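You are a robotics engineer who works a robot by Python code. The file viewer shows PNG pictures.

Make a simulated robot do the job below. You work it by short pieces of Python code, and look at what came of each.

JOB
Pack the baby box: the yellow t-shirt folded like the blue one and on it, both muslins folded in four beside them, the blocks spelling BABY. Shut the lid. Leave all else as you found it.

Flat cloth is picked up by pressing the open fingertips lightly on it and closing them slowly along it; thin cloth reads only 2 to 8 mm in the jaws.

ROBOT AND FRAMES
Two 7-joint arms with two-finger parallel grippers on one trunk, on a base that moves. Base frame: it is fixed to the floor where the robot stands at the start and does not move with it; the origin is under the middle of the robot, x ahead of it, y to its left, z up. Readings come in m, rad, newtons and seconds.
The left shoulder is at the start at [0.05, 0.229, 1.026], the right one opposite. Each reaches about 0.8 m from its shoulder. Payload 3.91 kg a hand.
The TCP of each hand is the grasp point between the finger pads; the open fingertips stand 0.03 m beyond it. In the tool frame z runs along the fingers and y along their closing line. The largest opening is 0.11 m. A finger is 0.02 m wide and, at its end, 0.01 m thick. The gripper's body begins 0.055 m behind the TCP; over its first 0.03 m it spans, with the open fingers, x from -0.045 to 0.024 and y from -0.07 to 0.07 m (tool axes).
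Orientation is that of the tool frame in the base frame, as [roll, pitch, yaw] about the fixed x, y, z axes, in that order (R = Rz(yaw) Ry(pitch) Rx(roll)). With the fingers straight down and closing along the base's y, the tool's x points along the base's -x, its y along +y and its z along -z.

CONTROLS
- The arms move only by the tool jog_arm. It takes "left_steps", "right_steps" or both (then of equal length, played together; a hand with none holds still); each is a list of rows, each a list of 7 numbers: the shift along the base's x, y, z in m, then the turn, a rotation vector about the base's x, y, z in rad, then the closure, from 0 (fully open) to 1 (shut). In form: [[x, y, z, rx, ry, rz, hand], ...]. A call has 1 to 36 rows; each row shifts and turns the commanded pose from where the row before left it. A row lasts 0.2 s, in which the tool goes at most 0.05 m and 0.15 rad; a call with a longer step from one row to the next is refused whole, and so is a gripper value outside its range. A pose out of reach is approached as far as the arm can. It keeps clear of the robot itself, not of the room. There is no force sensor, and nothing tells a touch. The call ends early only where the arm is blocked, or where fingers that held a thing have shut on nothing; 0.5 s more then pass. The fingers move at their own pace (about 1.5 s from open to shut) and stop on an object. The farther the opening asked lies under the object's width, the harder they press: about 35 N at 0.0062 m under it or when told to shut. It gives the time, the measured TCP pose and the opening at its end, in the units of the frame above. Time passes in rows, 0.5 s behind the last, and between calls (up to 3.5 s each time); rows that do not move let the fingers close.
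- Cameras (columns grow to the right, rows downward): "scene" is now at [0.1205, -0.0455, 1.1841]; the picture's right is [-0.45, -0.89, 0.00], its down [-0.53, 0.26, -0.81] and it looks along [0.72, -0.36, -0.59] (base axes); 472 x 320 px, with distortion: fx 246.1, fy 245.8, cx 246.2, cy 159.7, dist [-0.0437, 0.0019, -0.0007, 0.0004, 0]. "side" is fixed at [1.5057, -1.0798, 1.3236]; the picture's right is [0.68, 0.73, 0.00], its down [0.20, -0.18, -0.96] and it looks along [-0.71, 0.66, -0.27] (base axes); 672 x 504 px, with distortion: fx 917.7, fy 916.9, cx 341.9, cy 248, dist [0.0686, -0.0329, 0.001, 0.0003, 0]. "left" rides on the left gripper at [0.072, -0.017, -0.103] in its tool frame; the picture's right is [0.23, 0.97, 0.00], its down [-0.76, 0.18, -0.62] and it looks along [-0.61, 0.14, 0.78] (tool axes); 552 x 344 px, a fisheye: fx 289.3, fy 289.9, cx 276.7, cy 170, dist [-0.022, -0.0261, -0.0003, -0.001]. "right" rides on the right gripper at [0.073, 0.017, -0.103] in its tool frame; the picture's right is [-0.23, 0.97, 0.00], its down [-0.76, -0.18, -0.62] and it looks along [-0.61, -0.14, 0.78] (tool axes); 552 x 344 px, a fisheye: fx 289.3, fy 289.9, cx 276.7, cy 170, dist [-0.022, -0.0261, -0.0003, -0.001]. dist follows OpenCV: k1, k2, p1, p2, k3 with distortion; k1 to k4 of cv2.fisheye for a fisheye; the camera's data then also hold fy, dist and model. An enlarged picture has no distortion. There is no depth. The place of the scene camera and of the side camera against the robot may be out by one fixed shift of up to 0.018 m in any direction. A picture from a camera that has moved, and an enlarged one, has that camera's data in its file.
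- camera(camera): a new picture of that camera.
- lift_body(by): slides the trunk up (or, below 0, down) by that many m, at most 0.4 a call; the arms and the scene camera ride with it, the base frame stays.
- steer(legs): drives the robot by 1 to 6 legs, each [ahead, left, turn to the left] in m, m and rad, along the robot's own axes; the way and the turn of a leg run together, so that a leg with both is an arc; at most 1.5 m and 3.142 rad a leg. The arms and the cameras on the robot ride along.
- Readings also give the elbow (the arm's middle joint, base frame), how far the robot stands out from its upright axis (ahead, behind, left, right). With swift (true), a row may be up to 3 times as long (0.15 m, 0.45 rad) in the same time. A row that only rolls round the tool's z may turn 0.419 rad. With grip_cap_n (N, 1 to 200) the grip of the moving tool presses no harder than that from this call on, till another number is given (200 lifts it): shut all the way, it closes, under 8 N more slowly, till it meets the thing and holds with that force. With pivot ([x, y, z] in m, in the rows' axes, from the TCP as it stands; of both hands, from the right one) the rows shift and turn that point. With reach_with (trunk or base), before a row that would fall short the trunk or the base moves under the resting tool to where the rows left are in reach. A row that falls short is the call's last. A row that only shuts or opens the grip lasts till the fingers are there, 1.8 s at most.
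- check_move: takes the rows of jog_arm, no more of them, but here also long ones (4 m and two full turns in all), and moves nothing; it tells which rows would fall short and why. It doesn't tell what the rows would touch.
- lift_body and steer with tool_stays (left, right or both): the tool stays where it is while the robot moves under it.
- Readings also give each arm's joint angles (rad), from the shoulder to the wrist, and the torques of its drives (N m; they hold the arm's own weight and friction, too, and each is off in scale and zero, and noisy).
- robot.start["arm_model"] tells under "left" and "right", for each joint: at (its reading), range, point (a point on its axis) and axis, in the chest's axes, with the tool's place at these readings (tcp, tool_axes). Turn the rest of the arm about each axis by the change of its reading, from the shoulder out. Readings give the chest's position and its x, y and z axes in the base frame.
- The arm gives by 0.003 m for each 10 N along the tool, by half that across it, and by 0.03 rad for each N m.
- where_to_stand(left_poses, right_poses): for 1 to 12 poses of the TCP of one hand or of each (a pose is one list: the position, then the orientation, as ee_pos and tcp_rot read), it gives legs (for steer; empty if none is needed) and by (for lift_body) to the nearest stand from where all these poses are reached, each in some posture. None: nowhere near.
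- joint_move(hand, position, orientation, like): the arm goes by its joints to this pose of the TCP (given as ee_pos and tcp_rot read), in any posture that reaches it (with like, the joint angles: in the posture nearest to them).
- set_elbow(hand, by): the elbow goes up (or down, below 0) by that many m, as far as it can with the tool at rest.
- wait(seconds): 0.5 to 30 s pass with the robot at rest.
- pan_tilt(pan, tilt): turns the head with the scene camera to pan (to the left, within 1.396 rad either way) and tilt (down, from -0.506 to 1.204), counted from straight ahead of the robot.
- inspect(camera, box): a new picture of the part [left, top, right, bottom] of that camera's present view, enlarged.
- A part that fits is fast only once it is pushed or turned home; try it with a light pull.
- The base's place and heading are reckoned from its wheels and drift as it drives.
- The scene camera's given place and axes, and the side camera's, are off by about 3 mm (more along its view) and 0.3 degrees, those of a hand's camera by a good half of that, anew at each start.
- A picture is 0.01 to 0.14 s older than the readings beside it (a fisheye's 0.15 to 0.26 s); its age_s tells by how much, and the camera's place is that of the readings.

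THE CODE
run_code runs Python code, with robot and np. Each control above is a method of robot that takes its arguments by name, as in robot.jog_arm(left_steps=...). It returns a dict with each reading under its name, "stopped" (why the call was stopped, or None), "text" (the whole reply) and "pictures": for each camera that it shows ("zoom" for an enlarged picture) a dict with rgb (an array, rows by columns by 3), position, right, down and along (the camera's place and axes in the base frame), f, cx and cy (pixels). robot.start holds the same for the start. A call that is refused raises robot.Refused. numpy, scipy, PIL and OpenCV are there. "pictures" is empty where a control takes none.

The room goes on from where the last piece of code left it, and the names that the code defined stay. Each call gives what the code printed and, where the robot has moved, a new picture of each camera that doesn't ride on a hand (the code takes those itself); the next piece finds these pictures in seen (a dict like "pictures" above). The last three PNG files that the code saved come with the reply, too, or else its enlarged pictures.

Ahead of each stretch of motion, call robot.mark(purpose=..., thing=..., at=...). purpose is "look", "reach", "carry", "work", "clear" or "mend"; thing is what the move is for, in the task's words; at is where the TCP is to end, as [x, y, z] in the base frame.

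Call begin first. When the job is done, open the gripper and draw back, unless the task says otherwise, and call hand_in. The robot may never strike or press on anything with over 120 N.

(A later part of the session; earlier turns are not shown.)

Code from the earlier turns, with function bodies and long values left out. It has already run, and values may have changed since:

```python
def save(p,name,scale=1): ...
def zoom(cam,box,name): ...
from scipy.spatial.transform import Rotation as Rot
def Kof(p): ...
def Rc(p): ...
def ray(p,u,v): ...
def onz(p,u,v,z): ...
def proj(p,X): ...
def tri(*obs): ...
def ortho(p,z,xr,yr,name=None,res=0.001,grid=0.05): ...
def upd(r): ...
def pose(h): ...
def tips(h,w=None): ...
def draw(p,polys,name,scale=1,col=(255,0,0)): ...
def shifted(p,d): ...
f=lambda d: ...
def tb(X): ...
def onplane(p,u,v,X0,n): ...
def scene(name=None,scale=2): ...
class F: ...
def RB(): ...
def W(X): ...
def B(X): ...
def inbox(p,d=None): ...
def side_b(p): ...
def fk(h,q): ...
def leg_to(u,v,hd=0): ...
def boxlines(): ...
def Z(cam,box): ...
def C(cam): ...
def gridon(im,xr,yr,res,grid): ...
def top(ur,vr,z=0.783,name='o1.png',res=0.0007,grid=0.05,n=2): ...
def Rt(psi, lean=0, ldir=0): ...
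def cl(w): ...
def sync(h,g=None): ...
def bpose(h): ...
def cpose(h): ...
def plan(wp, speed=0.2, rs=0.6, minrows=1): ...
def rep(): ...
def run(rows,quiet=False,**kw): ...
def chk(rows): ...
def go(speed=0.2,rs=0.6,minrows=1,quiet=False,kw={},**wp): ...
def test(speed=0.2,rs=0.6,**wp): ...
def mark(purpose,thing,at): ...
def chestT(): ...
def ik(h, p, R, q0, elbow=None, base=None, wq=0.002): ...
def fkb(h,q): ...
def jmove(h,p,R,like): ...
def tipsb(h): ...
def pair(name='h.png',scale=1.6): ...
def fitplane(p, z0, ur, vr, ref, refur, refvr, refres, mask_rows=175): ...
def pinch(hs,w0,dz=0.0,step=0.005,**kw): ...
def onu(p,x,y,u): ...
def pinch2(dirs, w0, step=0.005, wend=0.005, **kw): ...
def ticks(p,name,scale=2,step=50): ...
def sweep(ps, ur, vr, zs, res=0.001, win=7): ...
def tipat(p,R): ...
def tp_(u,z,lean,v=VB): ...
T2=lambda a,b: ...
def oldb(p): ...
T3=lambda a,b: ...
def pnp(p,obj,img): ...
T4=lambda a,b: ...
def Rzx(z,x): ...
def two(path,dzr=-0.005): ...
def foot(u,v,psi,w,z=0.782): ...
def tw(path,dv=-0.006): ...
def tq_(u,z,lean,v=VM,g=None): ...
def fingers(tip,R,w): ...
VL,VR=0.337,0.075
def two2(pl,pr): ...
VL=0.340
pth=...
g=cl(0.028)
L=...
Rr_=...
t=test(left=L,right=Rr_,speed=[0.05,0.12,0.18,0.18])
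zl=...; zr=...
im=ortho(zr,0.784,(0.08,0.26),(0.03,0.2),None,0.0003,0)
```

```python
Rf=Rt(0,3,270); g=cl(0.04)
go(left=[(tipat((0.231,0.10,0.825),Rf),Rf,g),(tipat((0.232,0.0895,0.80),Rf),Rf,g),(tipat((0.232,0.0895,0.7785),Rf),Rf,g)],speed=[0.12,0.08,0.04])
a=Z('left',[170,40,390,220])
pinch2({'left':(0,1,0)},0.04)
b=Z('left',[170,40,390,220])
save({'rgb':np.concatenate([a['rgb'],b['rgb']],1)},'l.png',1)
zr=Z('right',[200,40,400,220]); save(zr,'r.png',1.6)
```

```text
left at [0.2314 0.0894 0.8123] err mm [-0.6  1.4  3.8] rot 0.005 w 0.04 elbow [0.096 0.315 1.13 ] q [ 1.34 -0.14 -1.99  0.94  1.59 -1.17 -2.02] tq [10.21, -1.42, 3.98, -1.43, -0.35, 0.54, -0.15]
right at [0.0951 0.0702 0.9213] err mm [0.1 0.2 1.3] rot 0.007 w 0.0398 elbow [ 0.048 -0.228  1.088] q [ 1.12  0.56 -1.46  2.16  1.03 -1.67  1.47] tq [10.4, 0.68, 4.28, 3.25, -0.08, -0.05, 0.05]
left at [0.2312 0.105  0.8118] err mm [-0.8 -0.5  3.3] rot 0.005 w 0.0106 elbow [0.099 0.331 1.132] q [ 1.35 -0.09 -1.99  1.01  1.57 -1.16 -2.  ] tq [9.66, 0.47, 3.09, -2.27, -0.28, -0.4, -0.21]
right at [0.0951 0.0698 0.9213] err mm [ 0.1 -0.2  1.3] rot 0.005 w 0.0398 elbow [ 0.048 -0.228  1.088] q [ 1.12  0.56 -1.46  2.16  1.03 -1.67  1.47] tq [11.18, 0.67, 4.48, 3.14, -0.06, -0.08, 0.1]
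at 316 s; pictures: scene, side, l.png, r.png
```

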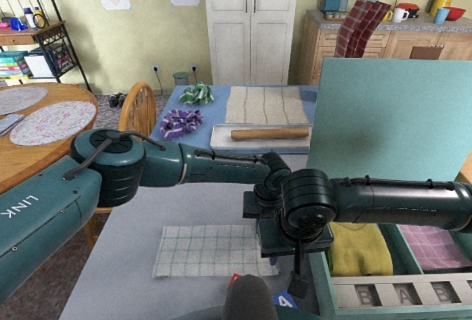

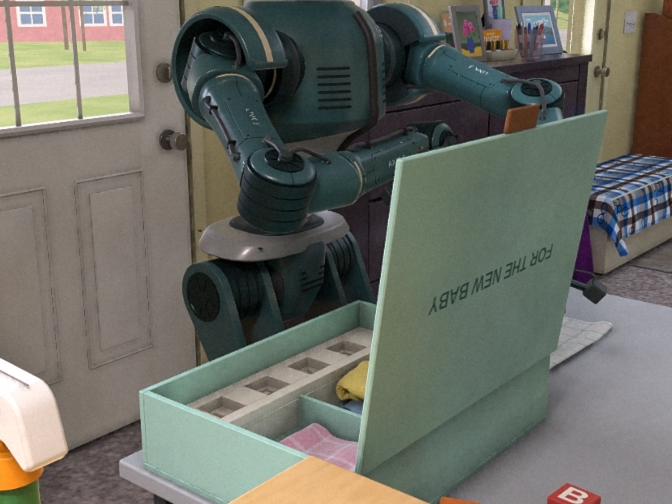

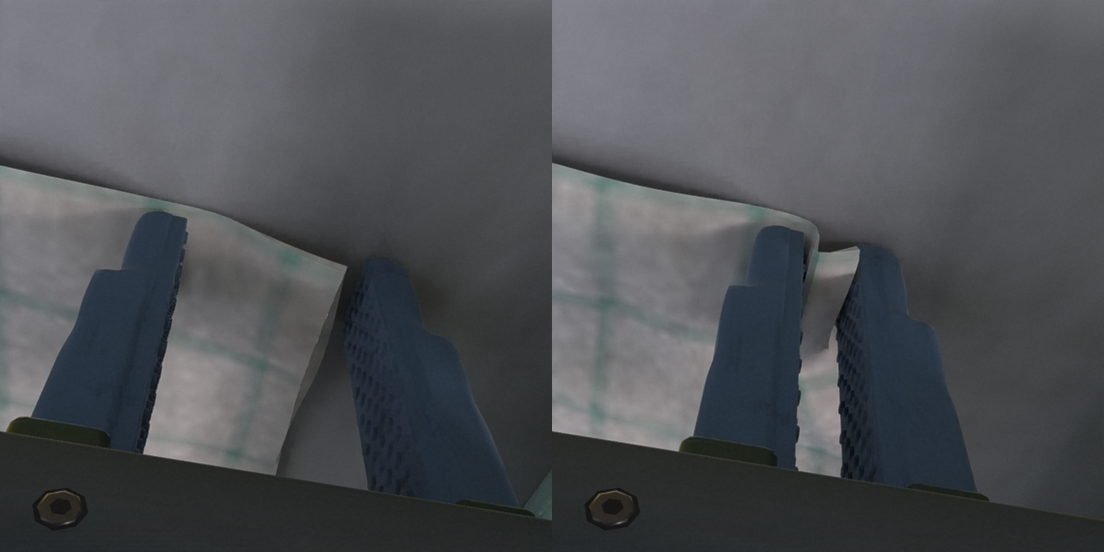

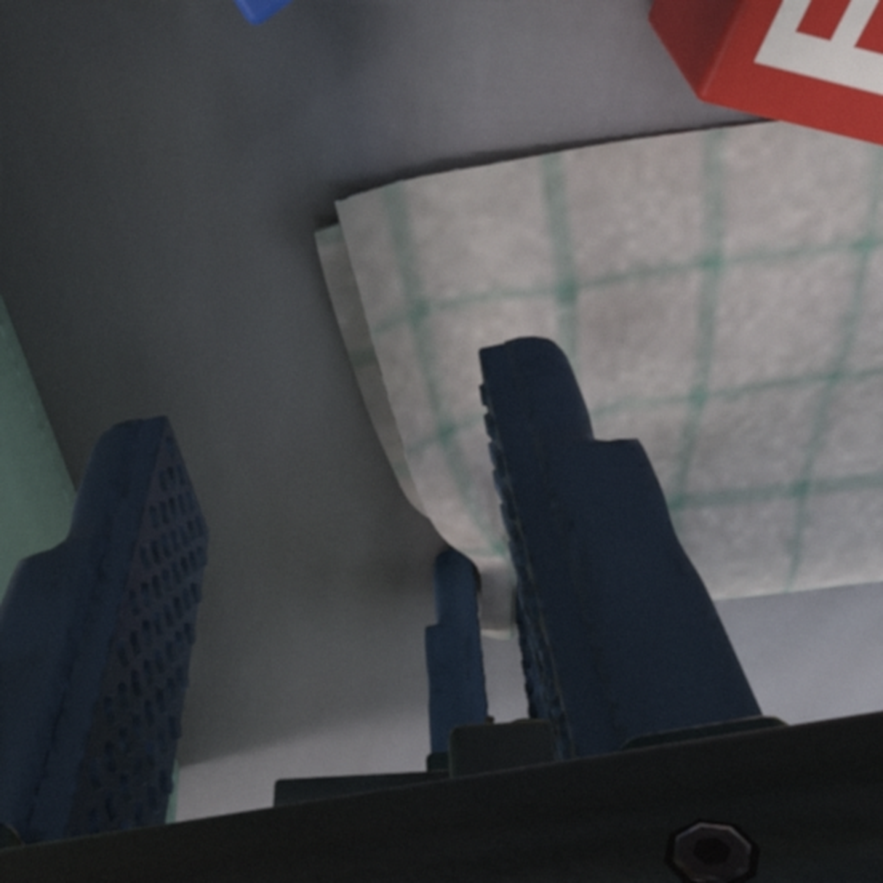

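```python
mark('work','white muslin: second fold',(0.232,0.115,0.89))
go(left=[(tipat((0.232,0.106,0.787),Rf),Rf,1.),(tipat((0.232,0.112,0.82),Rt(0,2,270)),Rt(0,2,270),1.),(tipat((0.23,0.122,0.855),Rt(0)),Rt(0),1.)],speed=[0.02,0.08,0.08])
zl=Z('left',[150,20,450,220]); save(zl,'l.png',1.4)
zr=Z('right',[200,40,400,220]); save(zr,'r.png',1.6)
zs=Z('scene',[220,215,310,290]); save(zs,'s.png',2)
```

```text
left at [0.2295 0.1237 0.8856] err mm [-0.5  1.7  0.6] rot 0.005 w 0.0106 elbow [0.11  0.379 1.182] q [ 1.52  0.07 -1.93  1.28  1.62 -1.2  -1.94] tq [12.83, -0.52, 6.24, -1.76, -0.07, -0.02, -0.22]
right at [0.0956 0.0699 0.9212] err mm [ 0.6 -0.1  1.2] rot 0.007 w 0.0398 elbow [ 0.049 -0.229  1.091] q [ 1.13  0.56 -1.48  2.16  1.03 -1.66  1.47] tq [11.07, 0.24, 4.61, 3.37, -0.13, -0.14, 0.09]
at 318 s; pictures: scene, side, l.png, r.png, s.png
```

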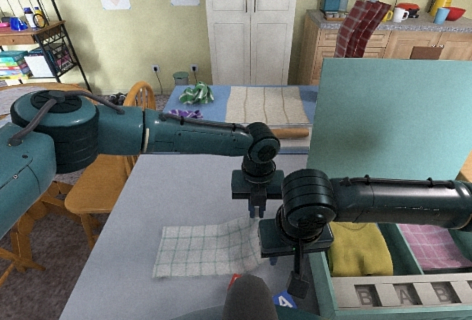

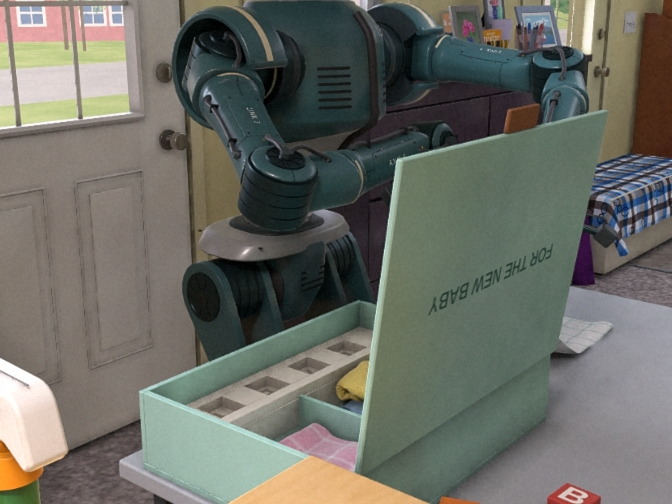

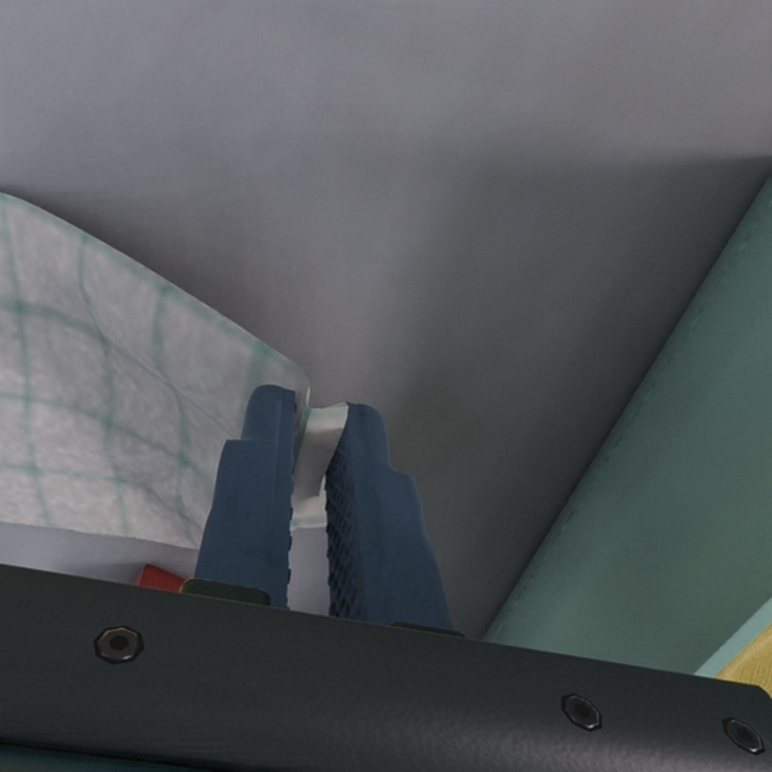

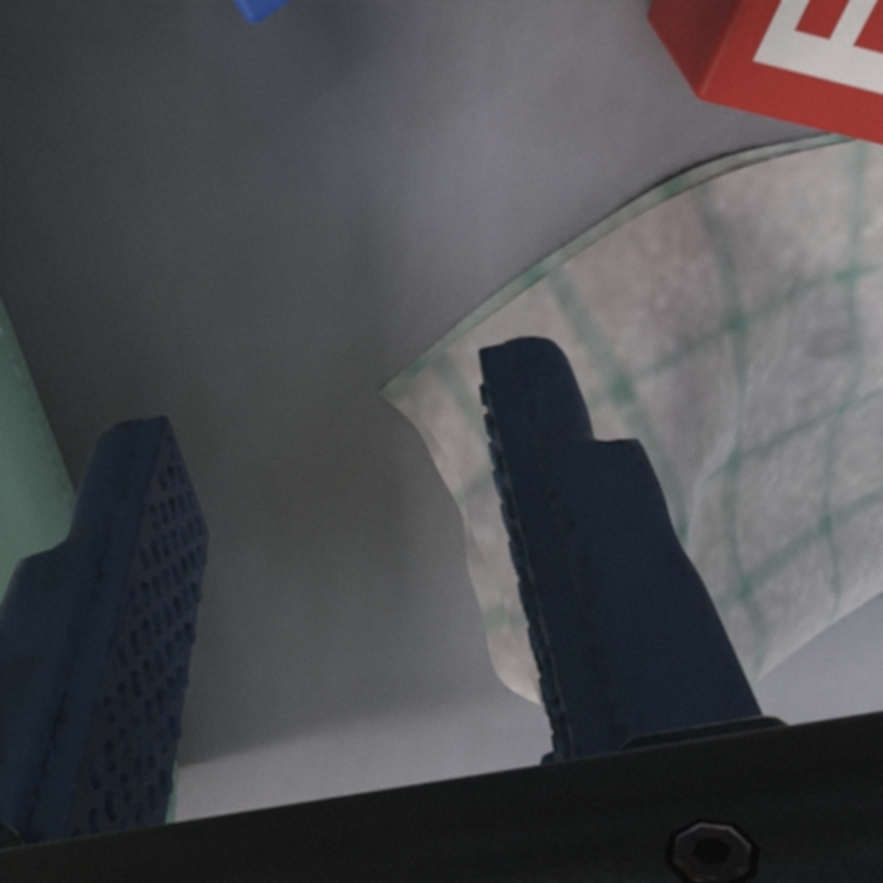

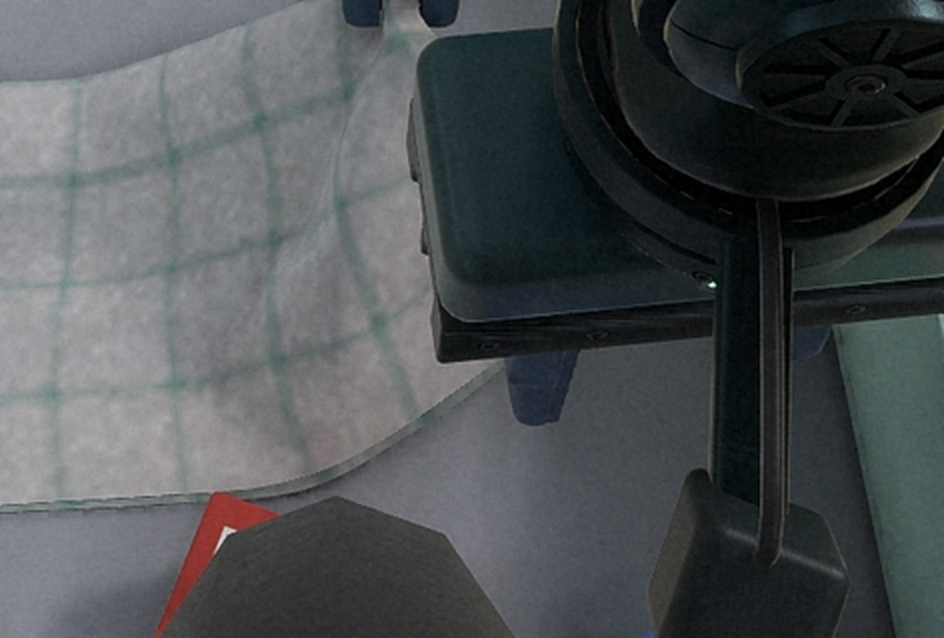

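```python
print('line2',tri((zr,540/1.6,270/1.6),(zs,422/2,424/2)))
print('line3',tri((zr,675/1.6,183/1.6),(zs,315/2,482/2)))
print('cross',tri((zr,625/1.6,390/1.6),(zs,378/2,321/2)))
zl2=Z('left',[250,100,330,200]); save(zl2,'l.png',1.4)
for z in (0.785,0.795,0.805,0.815,0.825): print(z,onz(zr,380/1.6,391/1.6,z).round(3), proj(zl2,[onz(zr,380/1.6,391/1.6,z)])*1.4)
print([onz(zr,x/1.6,y/1.6,z).round(3) for x,y,z in((462,510,0.82),(490,670,0.845))])
```

```text
line2 (array([0.1465, 0.1167, 0.7673]), [0.0031, 0.0031])
line3 (array([0.1336, 0.1487, 0.7588]), [0.0031, 0.0031])
cross (array([0.1577, 0.13  , 0.8047]), [0.0025, 0.0025])
0.785 [0.166 0.074 0.785] [[576.88939984 446.72251933]]
0.795 [0.159 0.074 0.795] [[565.53422894 546.27646536]]
0.805 [0.152 0.075 0.805] [[553.83894631 648.81226558]]
0.815 [0.145 0.075 0.815] [[541.78803903 754.46592621]]
0.825 [0.138 0.075 0.825] [[529.36503617 863.3818524 ]]
[array([0.176, 0.09 , 0.82 ]), array([0.204, 0.093, 0.845])]
at 318 s; pictures: l.png
```

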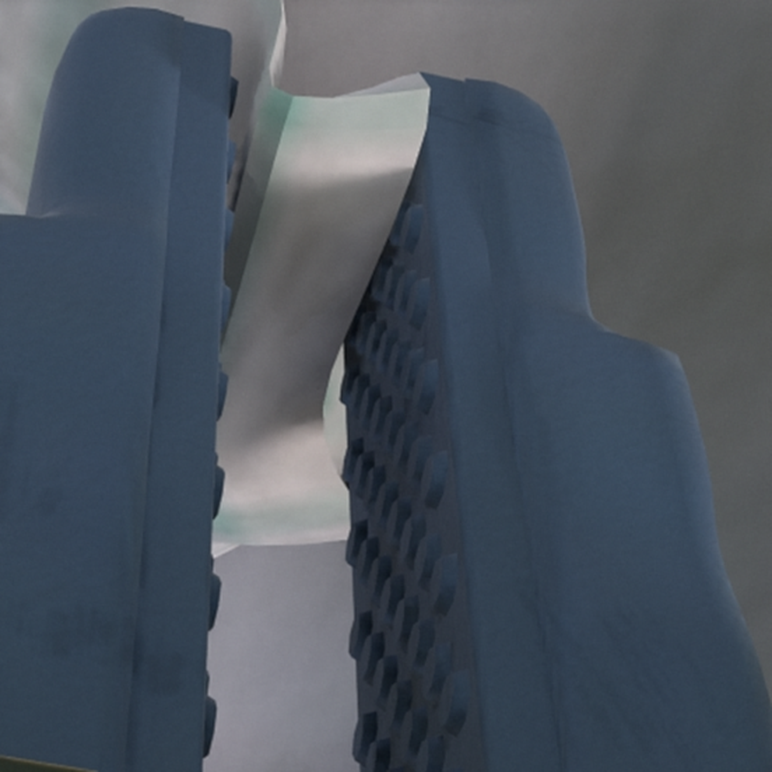

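```python
Rl=Rt(0,12,0); Rn=Rot.from_rotvec([np.radians(3),0,0]).as_matrix()@Rt(180,12,180); print(Rn.round(2))
g=cl(0.042)
L=[(tipat((0.23,0.122,0.855),Rt(0,8,0)),Rt(0,8,0),1.),(tipat((0.231,0.122,0.853),Rl),Rl,1.)]
Rr_=[(tipat((0.145,0.086,0.855),Rn),Rn,g),(tipat((0.168,0.091,0.822),Rn),Rn,g)]
t=test(left=L+[L[-1]],right=Rr_+[(tipat((0.177,0.091,0.781),Rn),Rn,g)],speed=0.1)
if 'every row' in t:
    mark('reach','white muslin: open corner',(0.171,0.09,0.811))
    go(left=L,right=Rr_,speed=0.1)
    zr=Z('right',[170,20,420,220]); draw(zr,fingers(np.array([0.177,0.091,0.783]),Rn,0.042),'r.png',1.6)
    zl=Z('left',[200,60,400,220]); save(zl,'l.png',1.4)
    zs=Z('scene',[220,215,310,290]); save(zs,'s.png',2)
```

```text
[[-0.98  0.    0.21]
 [ 0.01  1.    0.05]
 [-0.21  0.05 -0.98]]
8 rows: every row is in reach
left at [0.2361 0.1238 0.8832] err mm [-1.1  1.8  0.9] rot 0.007 w 0.0106 elbow [0.107 0.357 1.16 ] q [ 1.44  0.   -1.86  1.    1.79 -1.37 -2.18] tq [13.3, -1.31, 5.81, -1.92, -0.06, -0.13, -0.2]
right at [0.162  0.0888 0.8518] err mm [ 0.3 -0.6  0.5] rot 0.005 w 0.0428 elbow [ 0.045 -0.21   1.062] q [ 1.03  0.49 -1.5   1.86  0.86 -1.44  1.39] tq [12.53, 0.5, 4.85, 4.06, -0.23, 0.0, 0.17]
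at 319 s; pictures: scene, side, r.png, l.png, s.png
```

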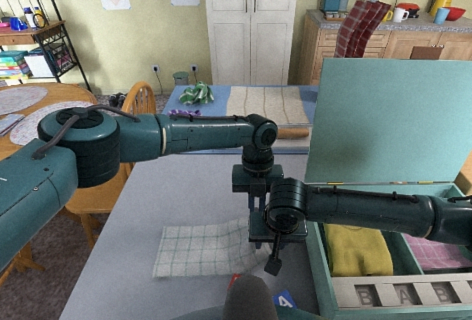

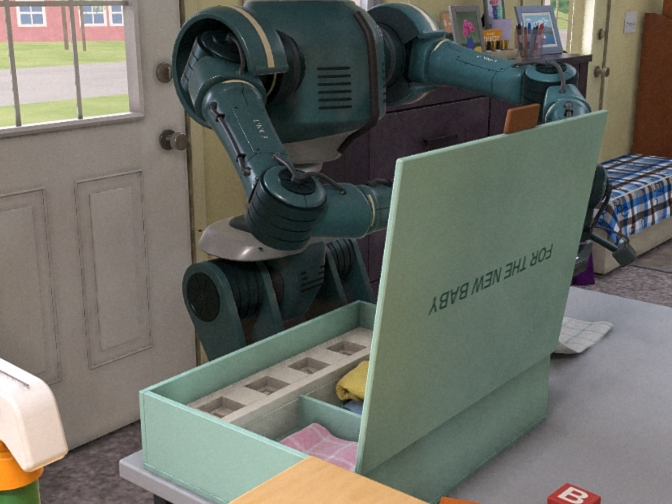

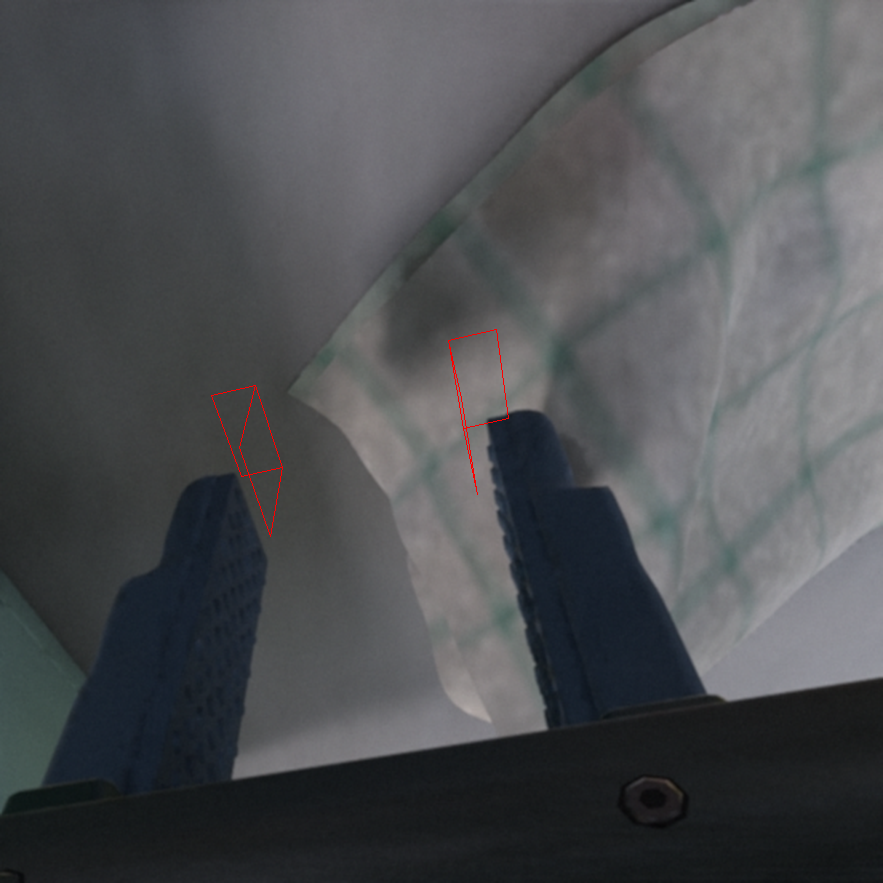

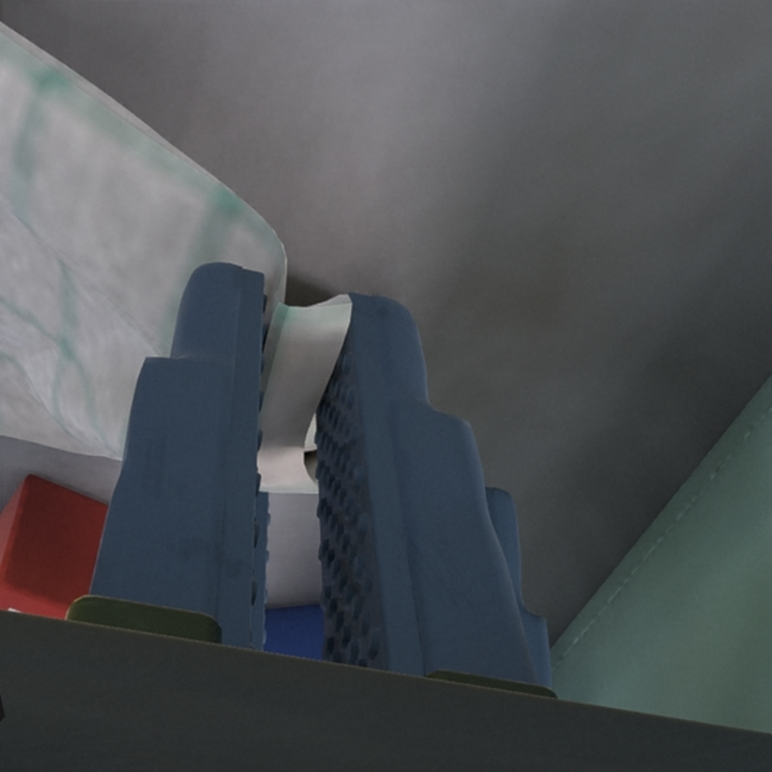

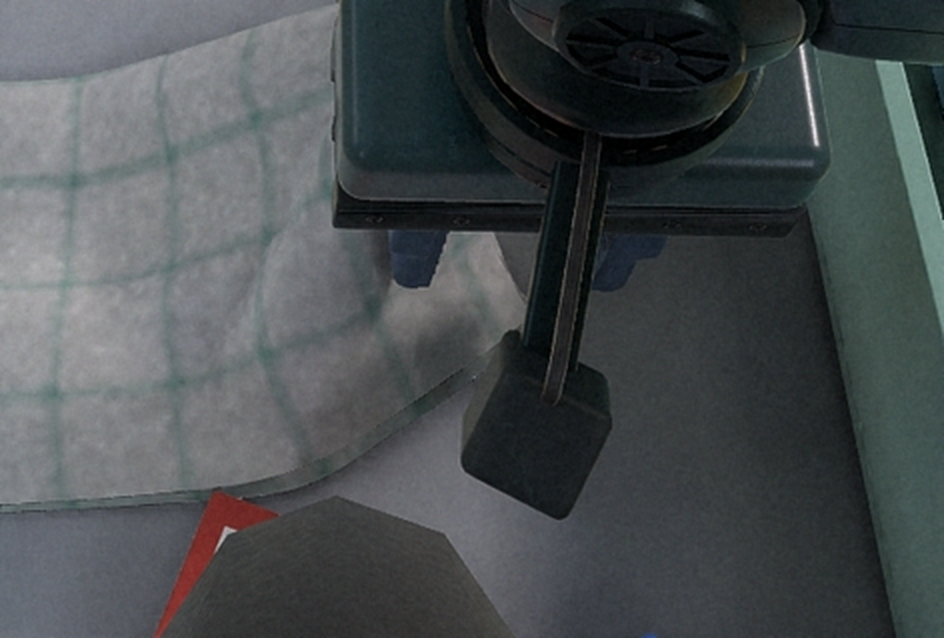

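```python
go(right=[(tipat((0.174,0.092,0.7805),Rn),Rn,g)],speed=0.05)
a=Z('right',[185,50,405,230])
rows=[]; d=RB()@np.array([0,1.,0])
for w in (0.037,0.032,0.027,0.022): rows.append(list(d*0.0025)+[0,0,0,cl(w)])
run({'right':np.array(rows)})
b=Z('right',[185,50,405,230])
save({'rgb':np.concatenate([a['rgb'],b['rgb']],1)},'r.png',1.2)
```

```text
left at [0.2359 0.1238 0.8834] err mm [-1.3  1.8  1.1] rot 0.008 w 0.0106 elbow [0.107 0.357 1.16 ] q [ 1.44  0.   -1.86  1.    1.79 -1.37 -2.17] tq [13.47, -0.45, 5.78, -2.08, -0.04, -0.01, -0.13]
right at [0.1679 0.0906 0.8133] err mm [0.2 0.1 3.5] rot 0.005 w 0.0428 elbow [ 0.041 -0.201  1.049] q [ 0.99  0.46 -1.55  1.75  0.82 -1.35  1.37] tq [10.89, 0.48, 3.41, 2.14, -0.3, 0.28, -0.03]
left at [0.2363 0.1236 0.883 ] err mm [-1.   1.6  0.7] rot 0.008 w 0.0106 elbow [0.107 0.357 1.16 ] q [ 1.44  0.   -1.86  1.    1.79 -1.37 -2.17] tq [13.93, -0.48, 6.08, -1.7, -0.03, -0.08, -0.2]
right at [0.1689 0.0996 0.8127] err mm [ 1.1 -0.9  2.9] rot 0.008 w 0.0223 elbow [ 0.043 -0.194  1.046] q [ 0.99  0.43 -1.55  1.74  0.81 -1.35  1.38] tq [10.55, -1.88, 3.47, 3.81, 0.54, 0.42, 0.08]
at 322 s; pictures: scene, side, r.png
```

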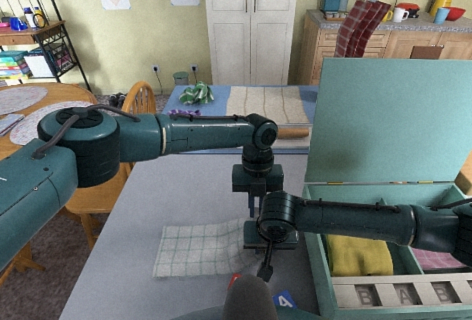

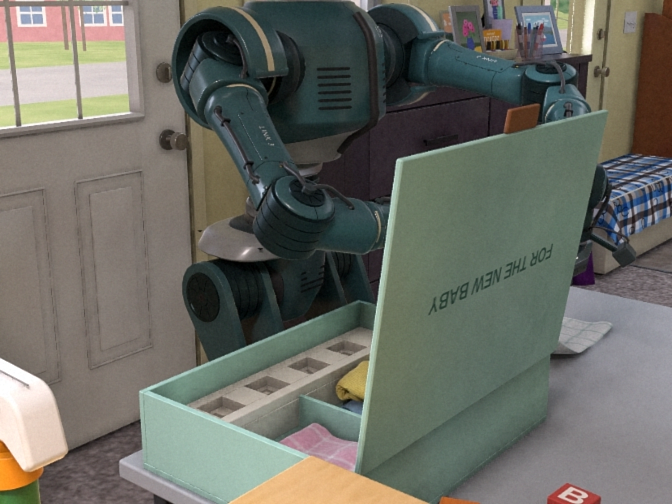

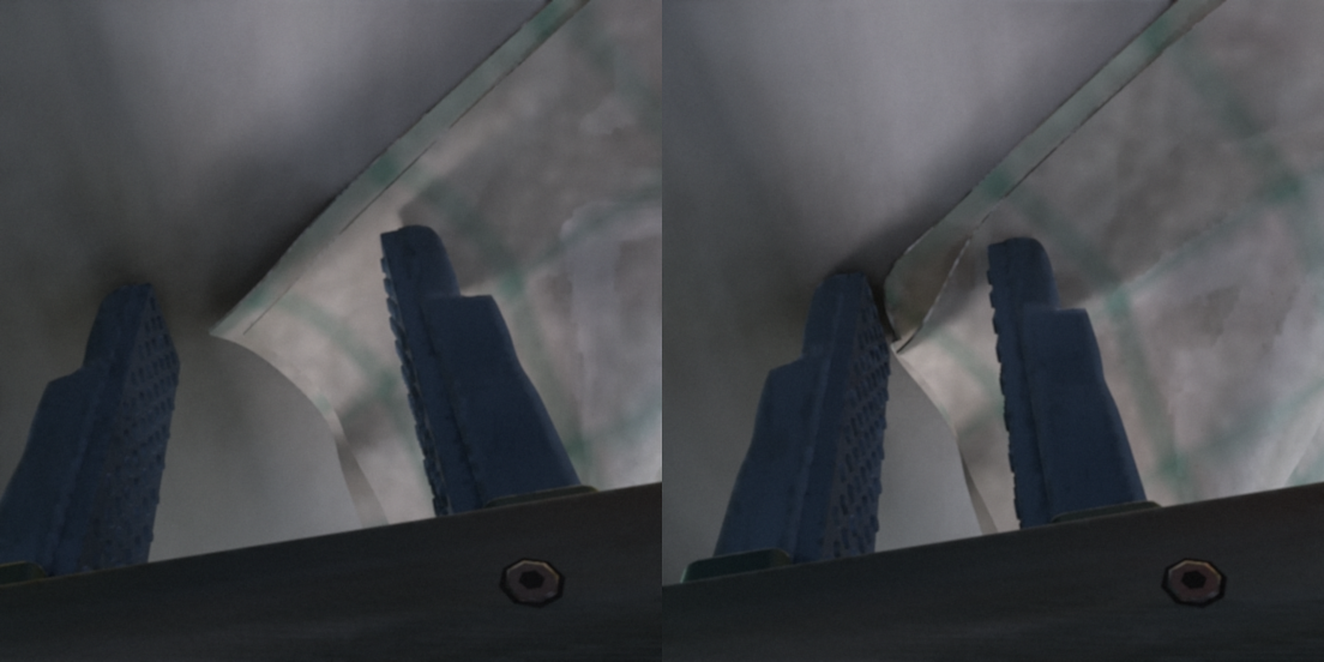

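```python
d=RB()@np.array([0,1.,0]); f=RB()@np.array([1.,0,0])
run({'right':np.array([list(d*0.0025)+[0,0,0,cl(0.017)],list(d*0.0025)+[0,0,0,cl(0.012)]])},quiet=True)
a=Z('right',[225,70,345,190])
run({'right':np.array([list(d*0.003)+[0,0,0,1.],[0,0,0,0,0,0,1.]])})
b=Z('right',[225,70,345,190])
save({'rgb':np.concatenate([a['rgb'],b['rgb']],1)},'r.png',1.2)
```

```text
left at [0.2362 0.1237 0.8832] err mm [-1.1  1.7  0.9] rot 0.008 w 0.0106 elbow [0.107 0.357 1.16 ] q [ 1.44  0.   -1.86  1.    1.79 -1.37 -2.17] tq [13.51, -0.91, 5.9, -2.0, 0.08, -0.08, -0.18]
right at [0.1688 0.1085 0.813 ] err mm [1.  0.  3.2] rot 0.008 w 0.0016 elbow [ 0.045 -0.186  1.045] q [ 0.99  0.4  -1.55  1.72  0.8  -1.36  1.38] tq [10.82, -0.58, 3.49, 3.1, 0.0, 0.11, 0.13]
at 323 s; pictures: scene, side, r.png
```

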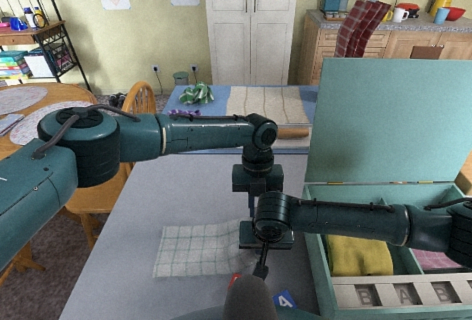

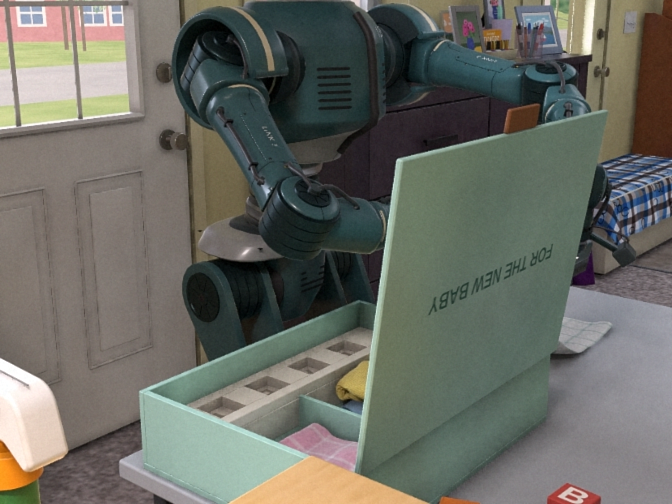

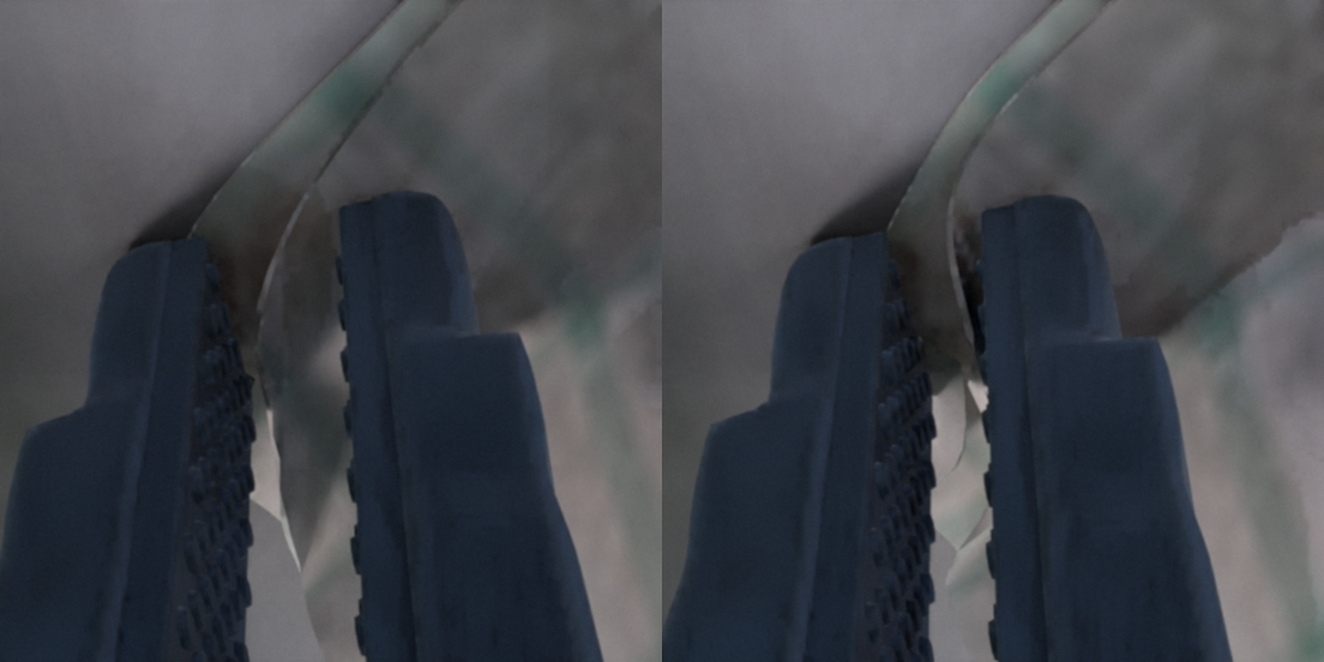

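```python
a=Z('right',[225,70,345,190])
mark('work','white muslin: second fold',(0.14,0.125,0.86))
go(right=[(tipat((0.168,0.112,0.795),Rn),Rn,1.),(tipat((0.15,0.118,0.82),Rt(180,8,180)),Rt(180,8,180),1.)],speed=0.06)
b=Z('right',[175,30,415,230])
save({'rgb':np.concatenate([a['rgb'],b['rgb']],1)},'r.png',1.2)
zl=Z('left',[200,60,400,220]); save(zl,'l.png',1.4)
```

```text
left at [0.2364 0.1238 0.8833] err mm [-0.8  1.8  1. ] rot 0.006 w 0.0106 elbow [0.107 0.357 1.16 ] q [ 1.44  0.   -1.86  1.    1.79 -1.37 -2.17] tq [13.63, -0.49, 5.5, -1.82, 0.01, -0.1, -0.15]
right at [0.1457 0.1183 0.851 ] err mm [-0.1  0.3  1.3] rot 0.004 w 0.0016 elbow [ 0.059 -0.176  1.059] q [ 1.05  0.37 -1.52  1.8   0.93 -1.52  1.43] tq [13.36, -1.08, 5.01, 3.44, -0.02, -0.13, 0.01]
at 325 s; pictures: scene, side, r.png, l.png
```

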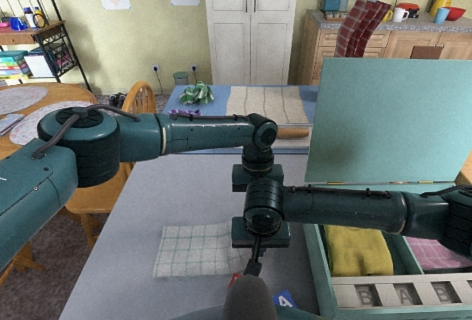

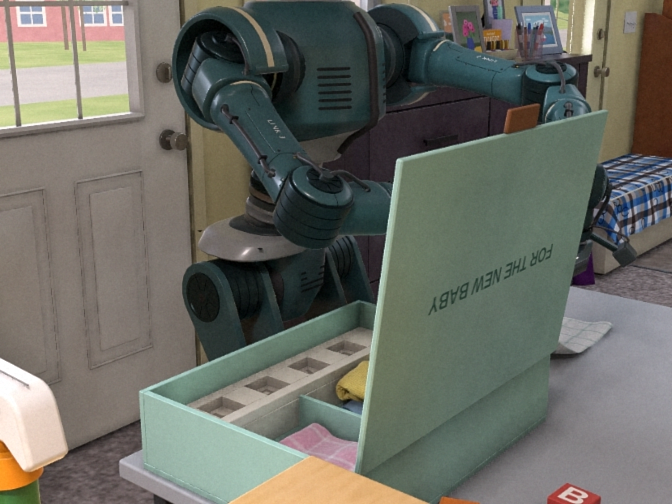

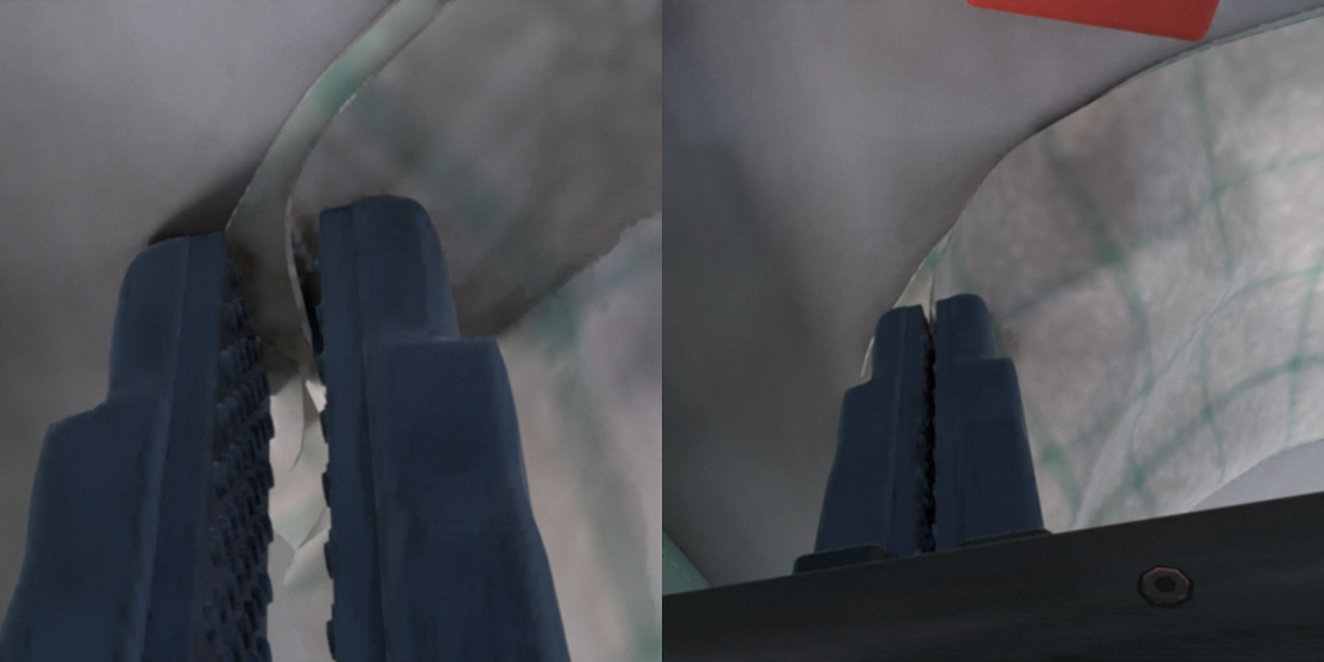

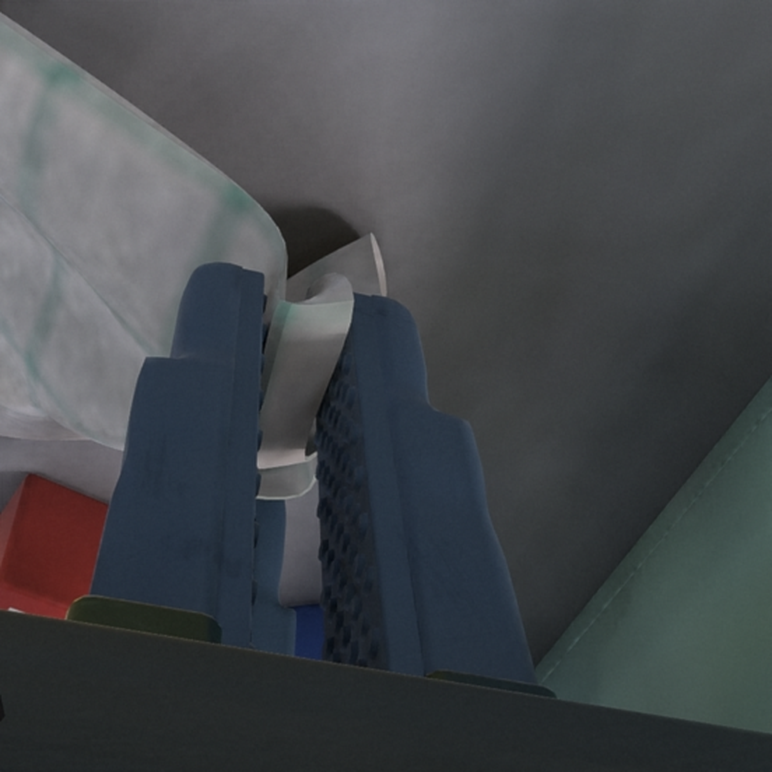

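```python
def tw2(path):
    L=[];R_=[]
    for v,z,l,g,dv in path:
        Rl=Rot.from_rotvec([np.radians(l),0,0]).as_matrix()@Rt(0,3,0); Rr=Rot.from_rotvec([np.radians(l),0,0]).as_matrix()@Rt(180,3,180)
        L.append((tipat((0.232,v,z),Rl),Rl,g)); R_.append((tipat((0.13,v+dv,z),Rr),Rr,g))
    return dict(left=L,right=R_)
mark('work','white muslin: second fold',(0.129,0.333,0.828))
pth=tw2([(0.155,0.865,0,1,-0.003),(0.215,0.875,0,1,0),(0.28,0.85,3,1,0.003),(0.315,0.82,5,1,0.005),(0.329,0.798,7,1,0.007)])
t=test(speed=0.12,**pth)
if 'every row' in t:
    go(speed=[0.1,0.13,0.13,0.1,0.06],**pth)
    pair(); top((0.05,0.32),(0.12,0.45),res=0.0005)
```

```text
12 rows: every row is in reach
left at [0.2332 0.3267 0.8285] err mm [-0.3  1.4  0.8] rot 0.004 w 0.0106 elbow [0.081 0.505 1.172] q [ 1.48  0.48 -2.07  1.43  1.54 -1.16 -2.16] tq [12.97, -0.2, 5.7, -1.68, -0.19, 0.0, -0.12]
right at [0.1283 0.3326 0.8285] err mm [-0.1  0.3  0.8] rot 0.004 w 0.0016 elbow [0.047 0.019 1.047] q [ 0.99 -0.27 -1.52  1.11  0.95 -1.38  1.39] tq [12.39, -4.55, 4.16, 4.35, 0.01, 0.05, 0.18]
at 328 s; pictures: scene, side, h.png, o1.png
```

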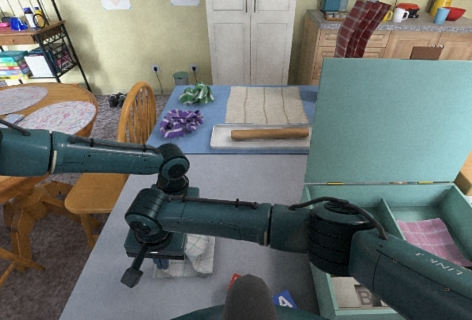

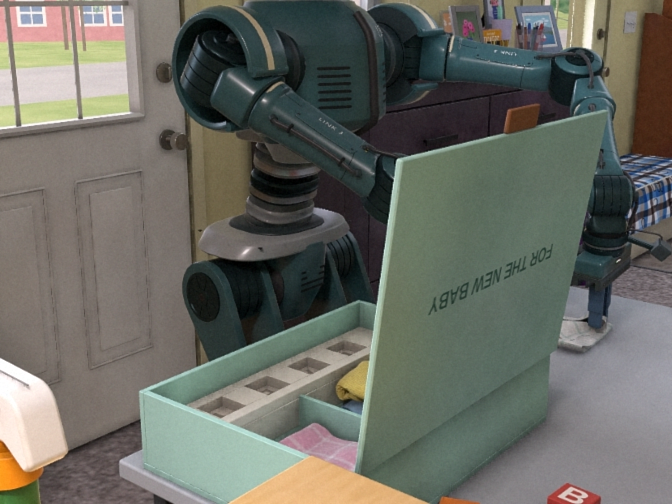

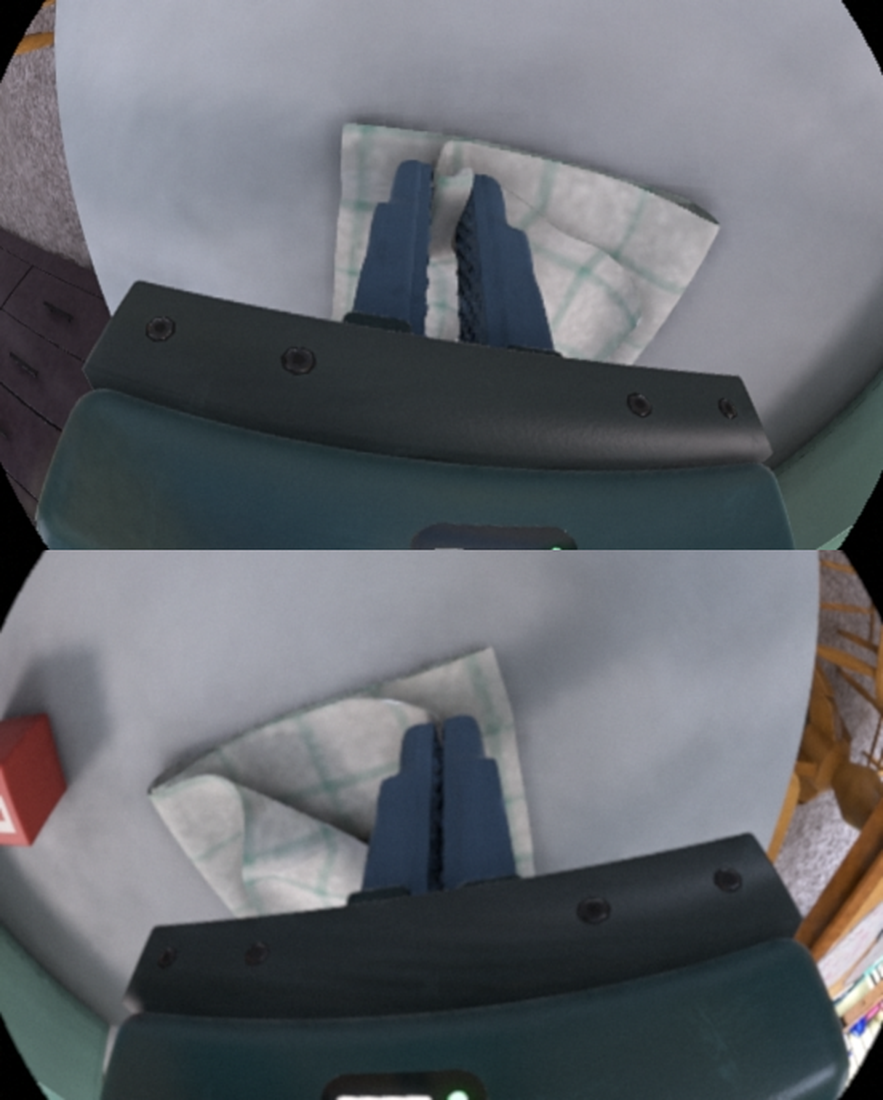

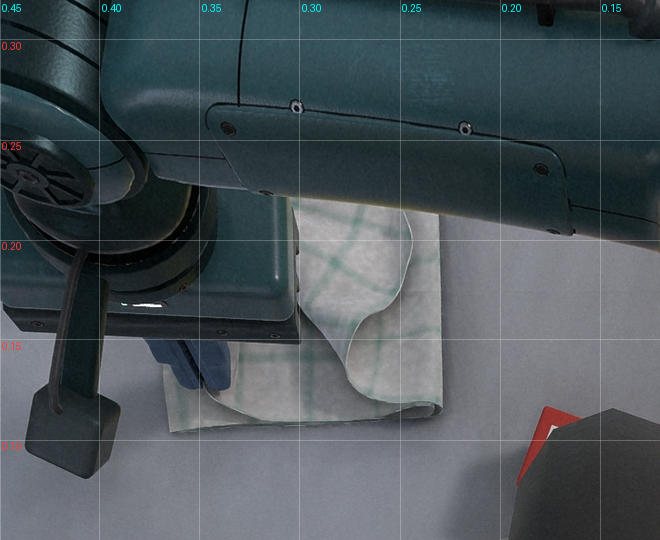

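```python
mark('mend','white muslin: loose corner',(0.12,0.36,0.822))
def Rr3(l): return Rot.from_rotvec([np.radians(l),0,0]).as_matrix()@Rt(180,3,180)
g=cl(0.018)
go(right=[(None,None,g)],minrows=2,quiet=True)
wp=[(tipat((0.127,0.352,0.797),Rr3(12)),Rr3(12),g),(tipat((0.124,0.356,0.82),Rr3(12)),Rr3(12),g),(tipat((0.122,0.30,0.85),Rr3(4)),Rr3(4),cl(0.01)),(tipat((0.125,0.248,0.83),Rr3(0)),Rr3(0),1.)]
t=test(right=wp,speed=[0.05,0.08,0.15,0.15])
if 'every row' in t:
    go(right=wp,speed=[0.05,0.08,0.15,0.15])
    zr=Z('right',[200,0,480,220]); draw(zr,fingers(np.array([0.13,0.245,0.79]),Rr3(0),0.0),'r.png',1.7)
    zl=Z('left',[250,60,480,230]); save(zl,'l.png',1.5)
```

```text
7 rows: every row is in reach
left at [0.2332 0.3268 0.8284] err mm [-0.4  1.5  0.7] rot 0.004 w 0.0106 elbow [0.081 0.504 1.171] q [ 1.48  0.48 -2.06  1.44  1.54 -1.16 -2.16] tq [12.69, 0.43, 6.0, -1.18, -0.13, -0.23, -0.24]
right at [0.1245 0.248  0.8607] err mm [ 1.  -0.   0.7] rot 0.002 w 0.0 elbow [ 0.072 -0.05   1.058] q [ 1.07 -0.04 -1.52  1.47  1.01 -1.57  1.49] tq [13.0, -2.98, 4.77, 3.62, 0.09, -0.15, 0.06]
at 330 s; pictures: scene, side, r.png, l.png
```

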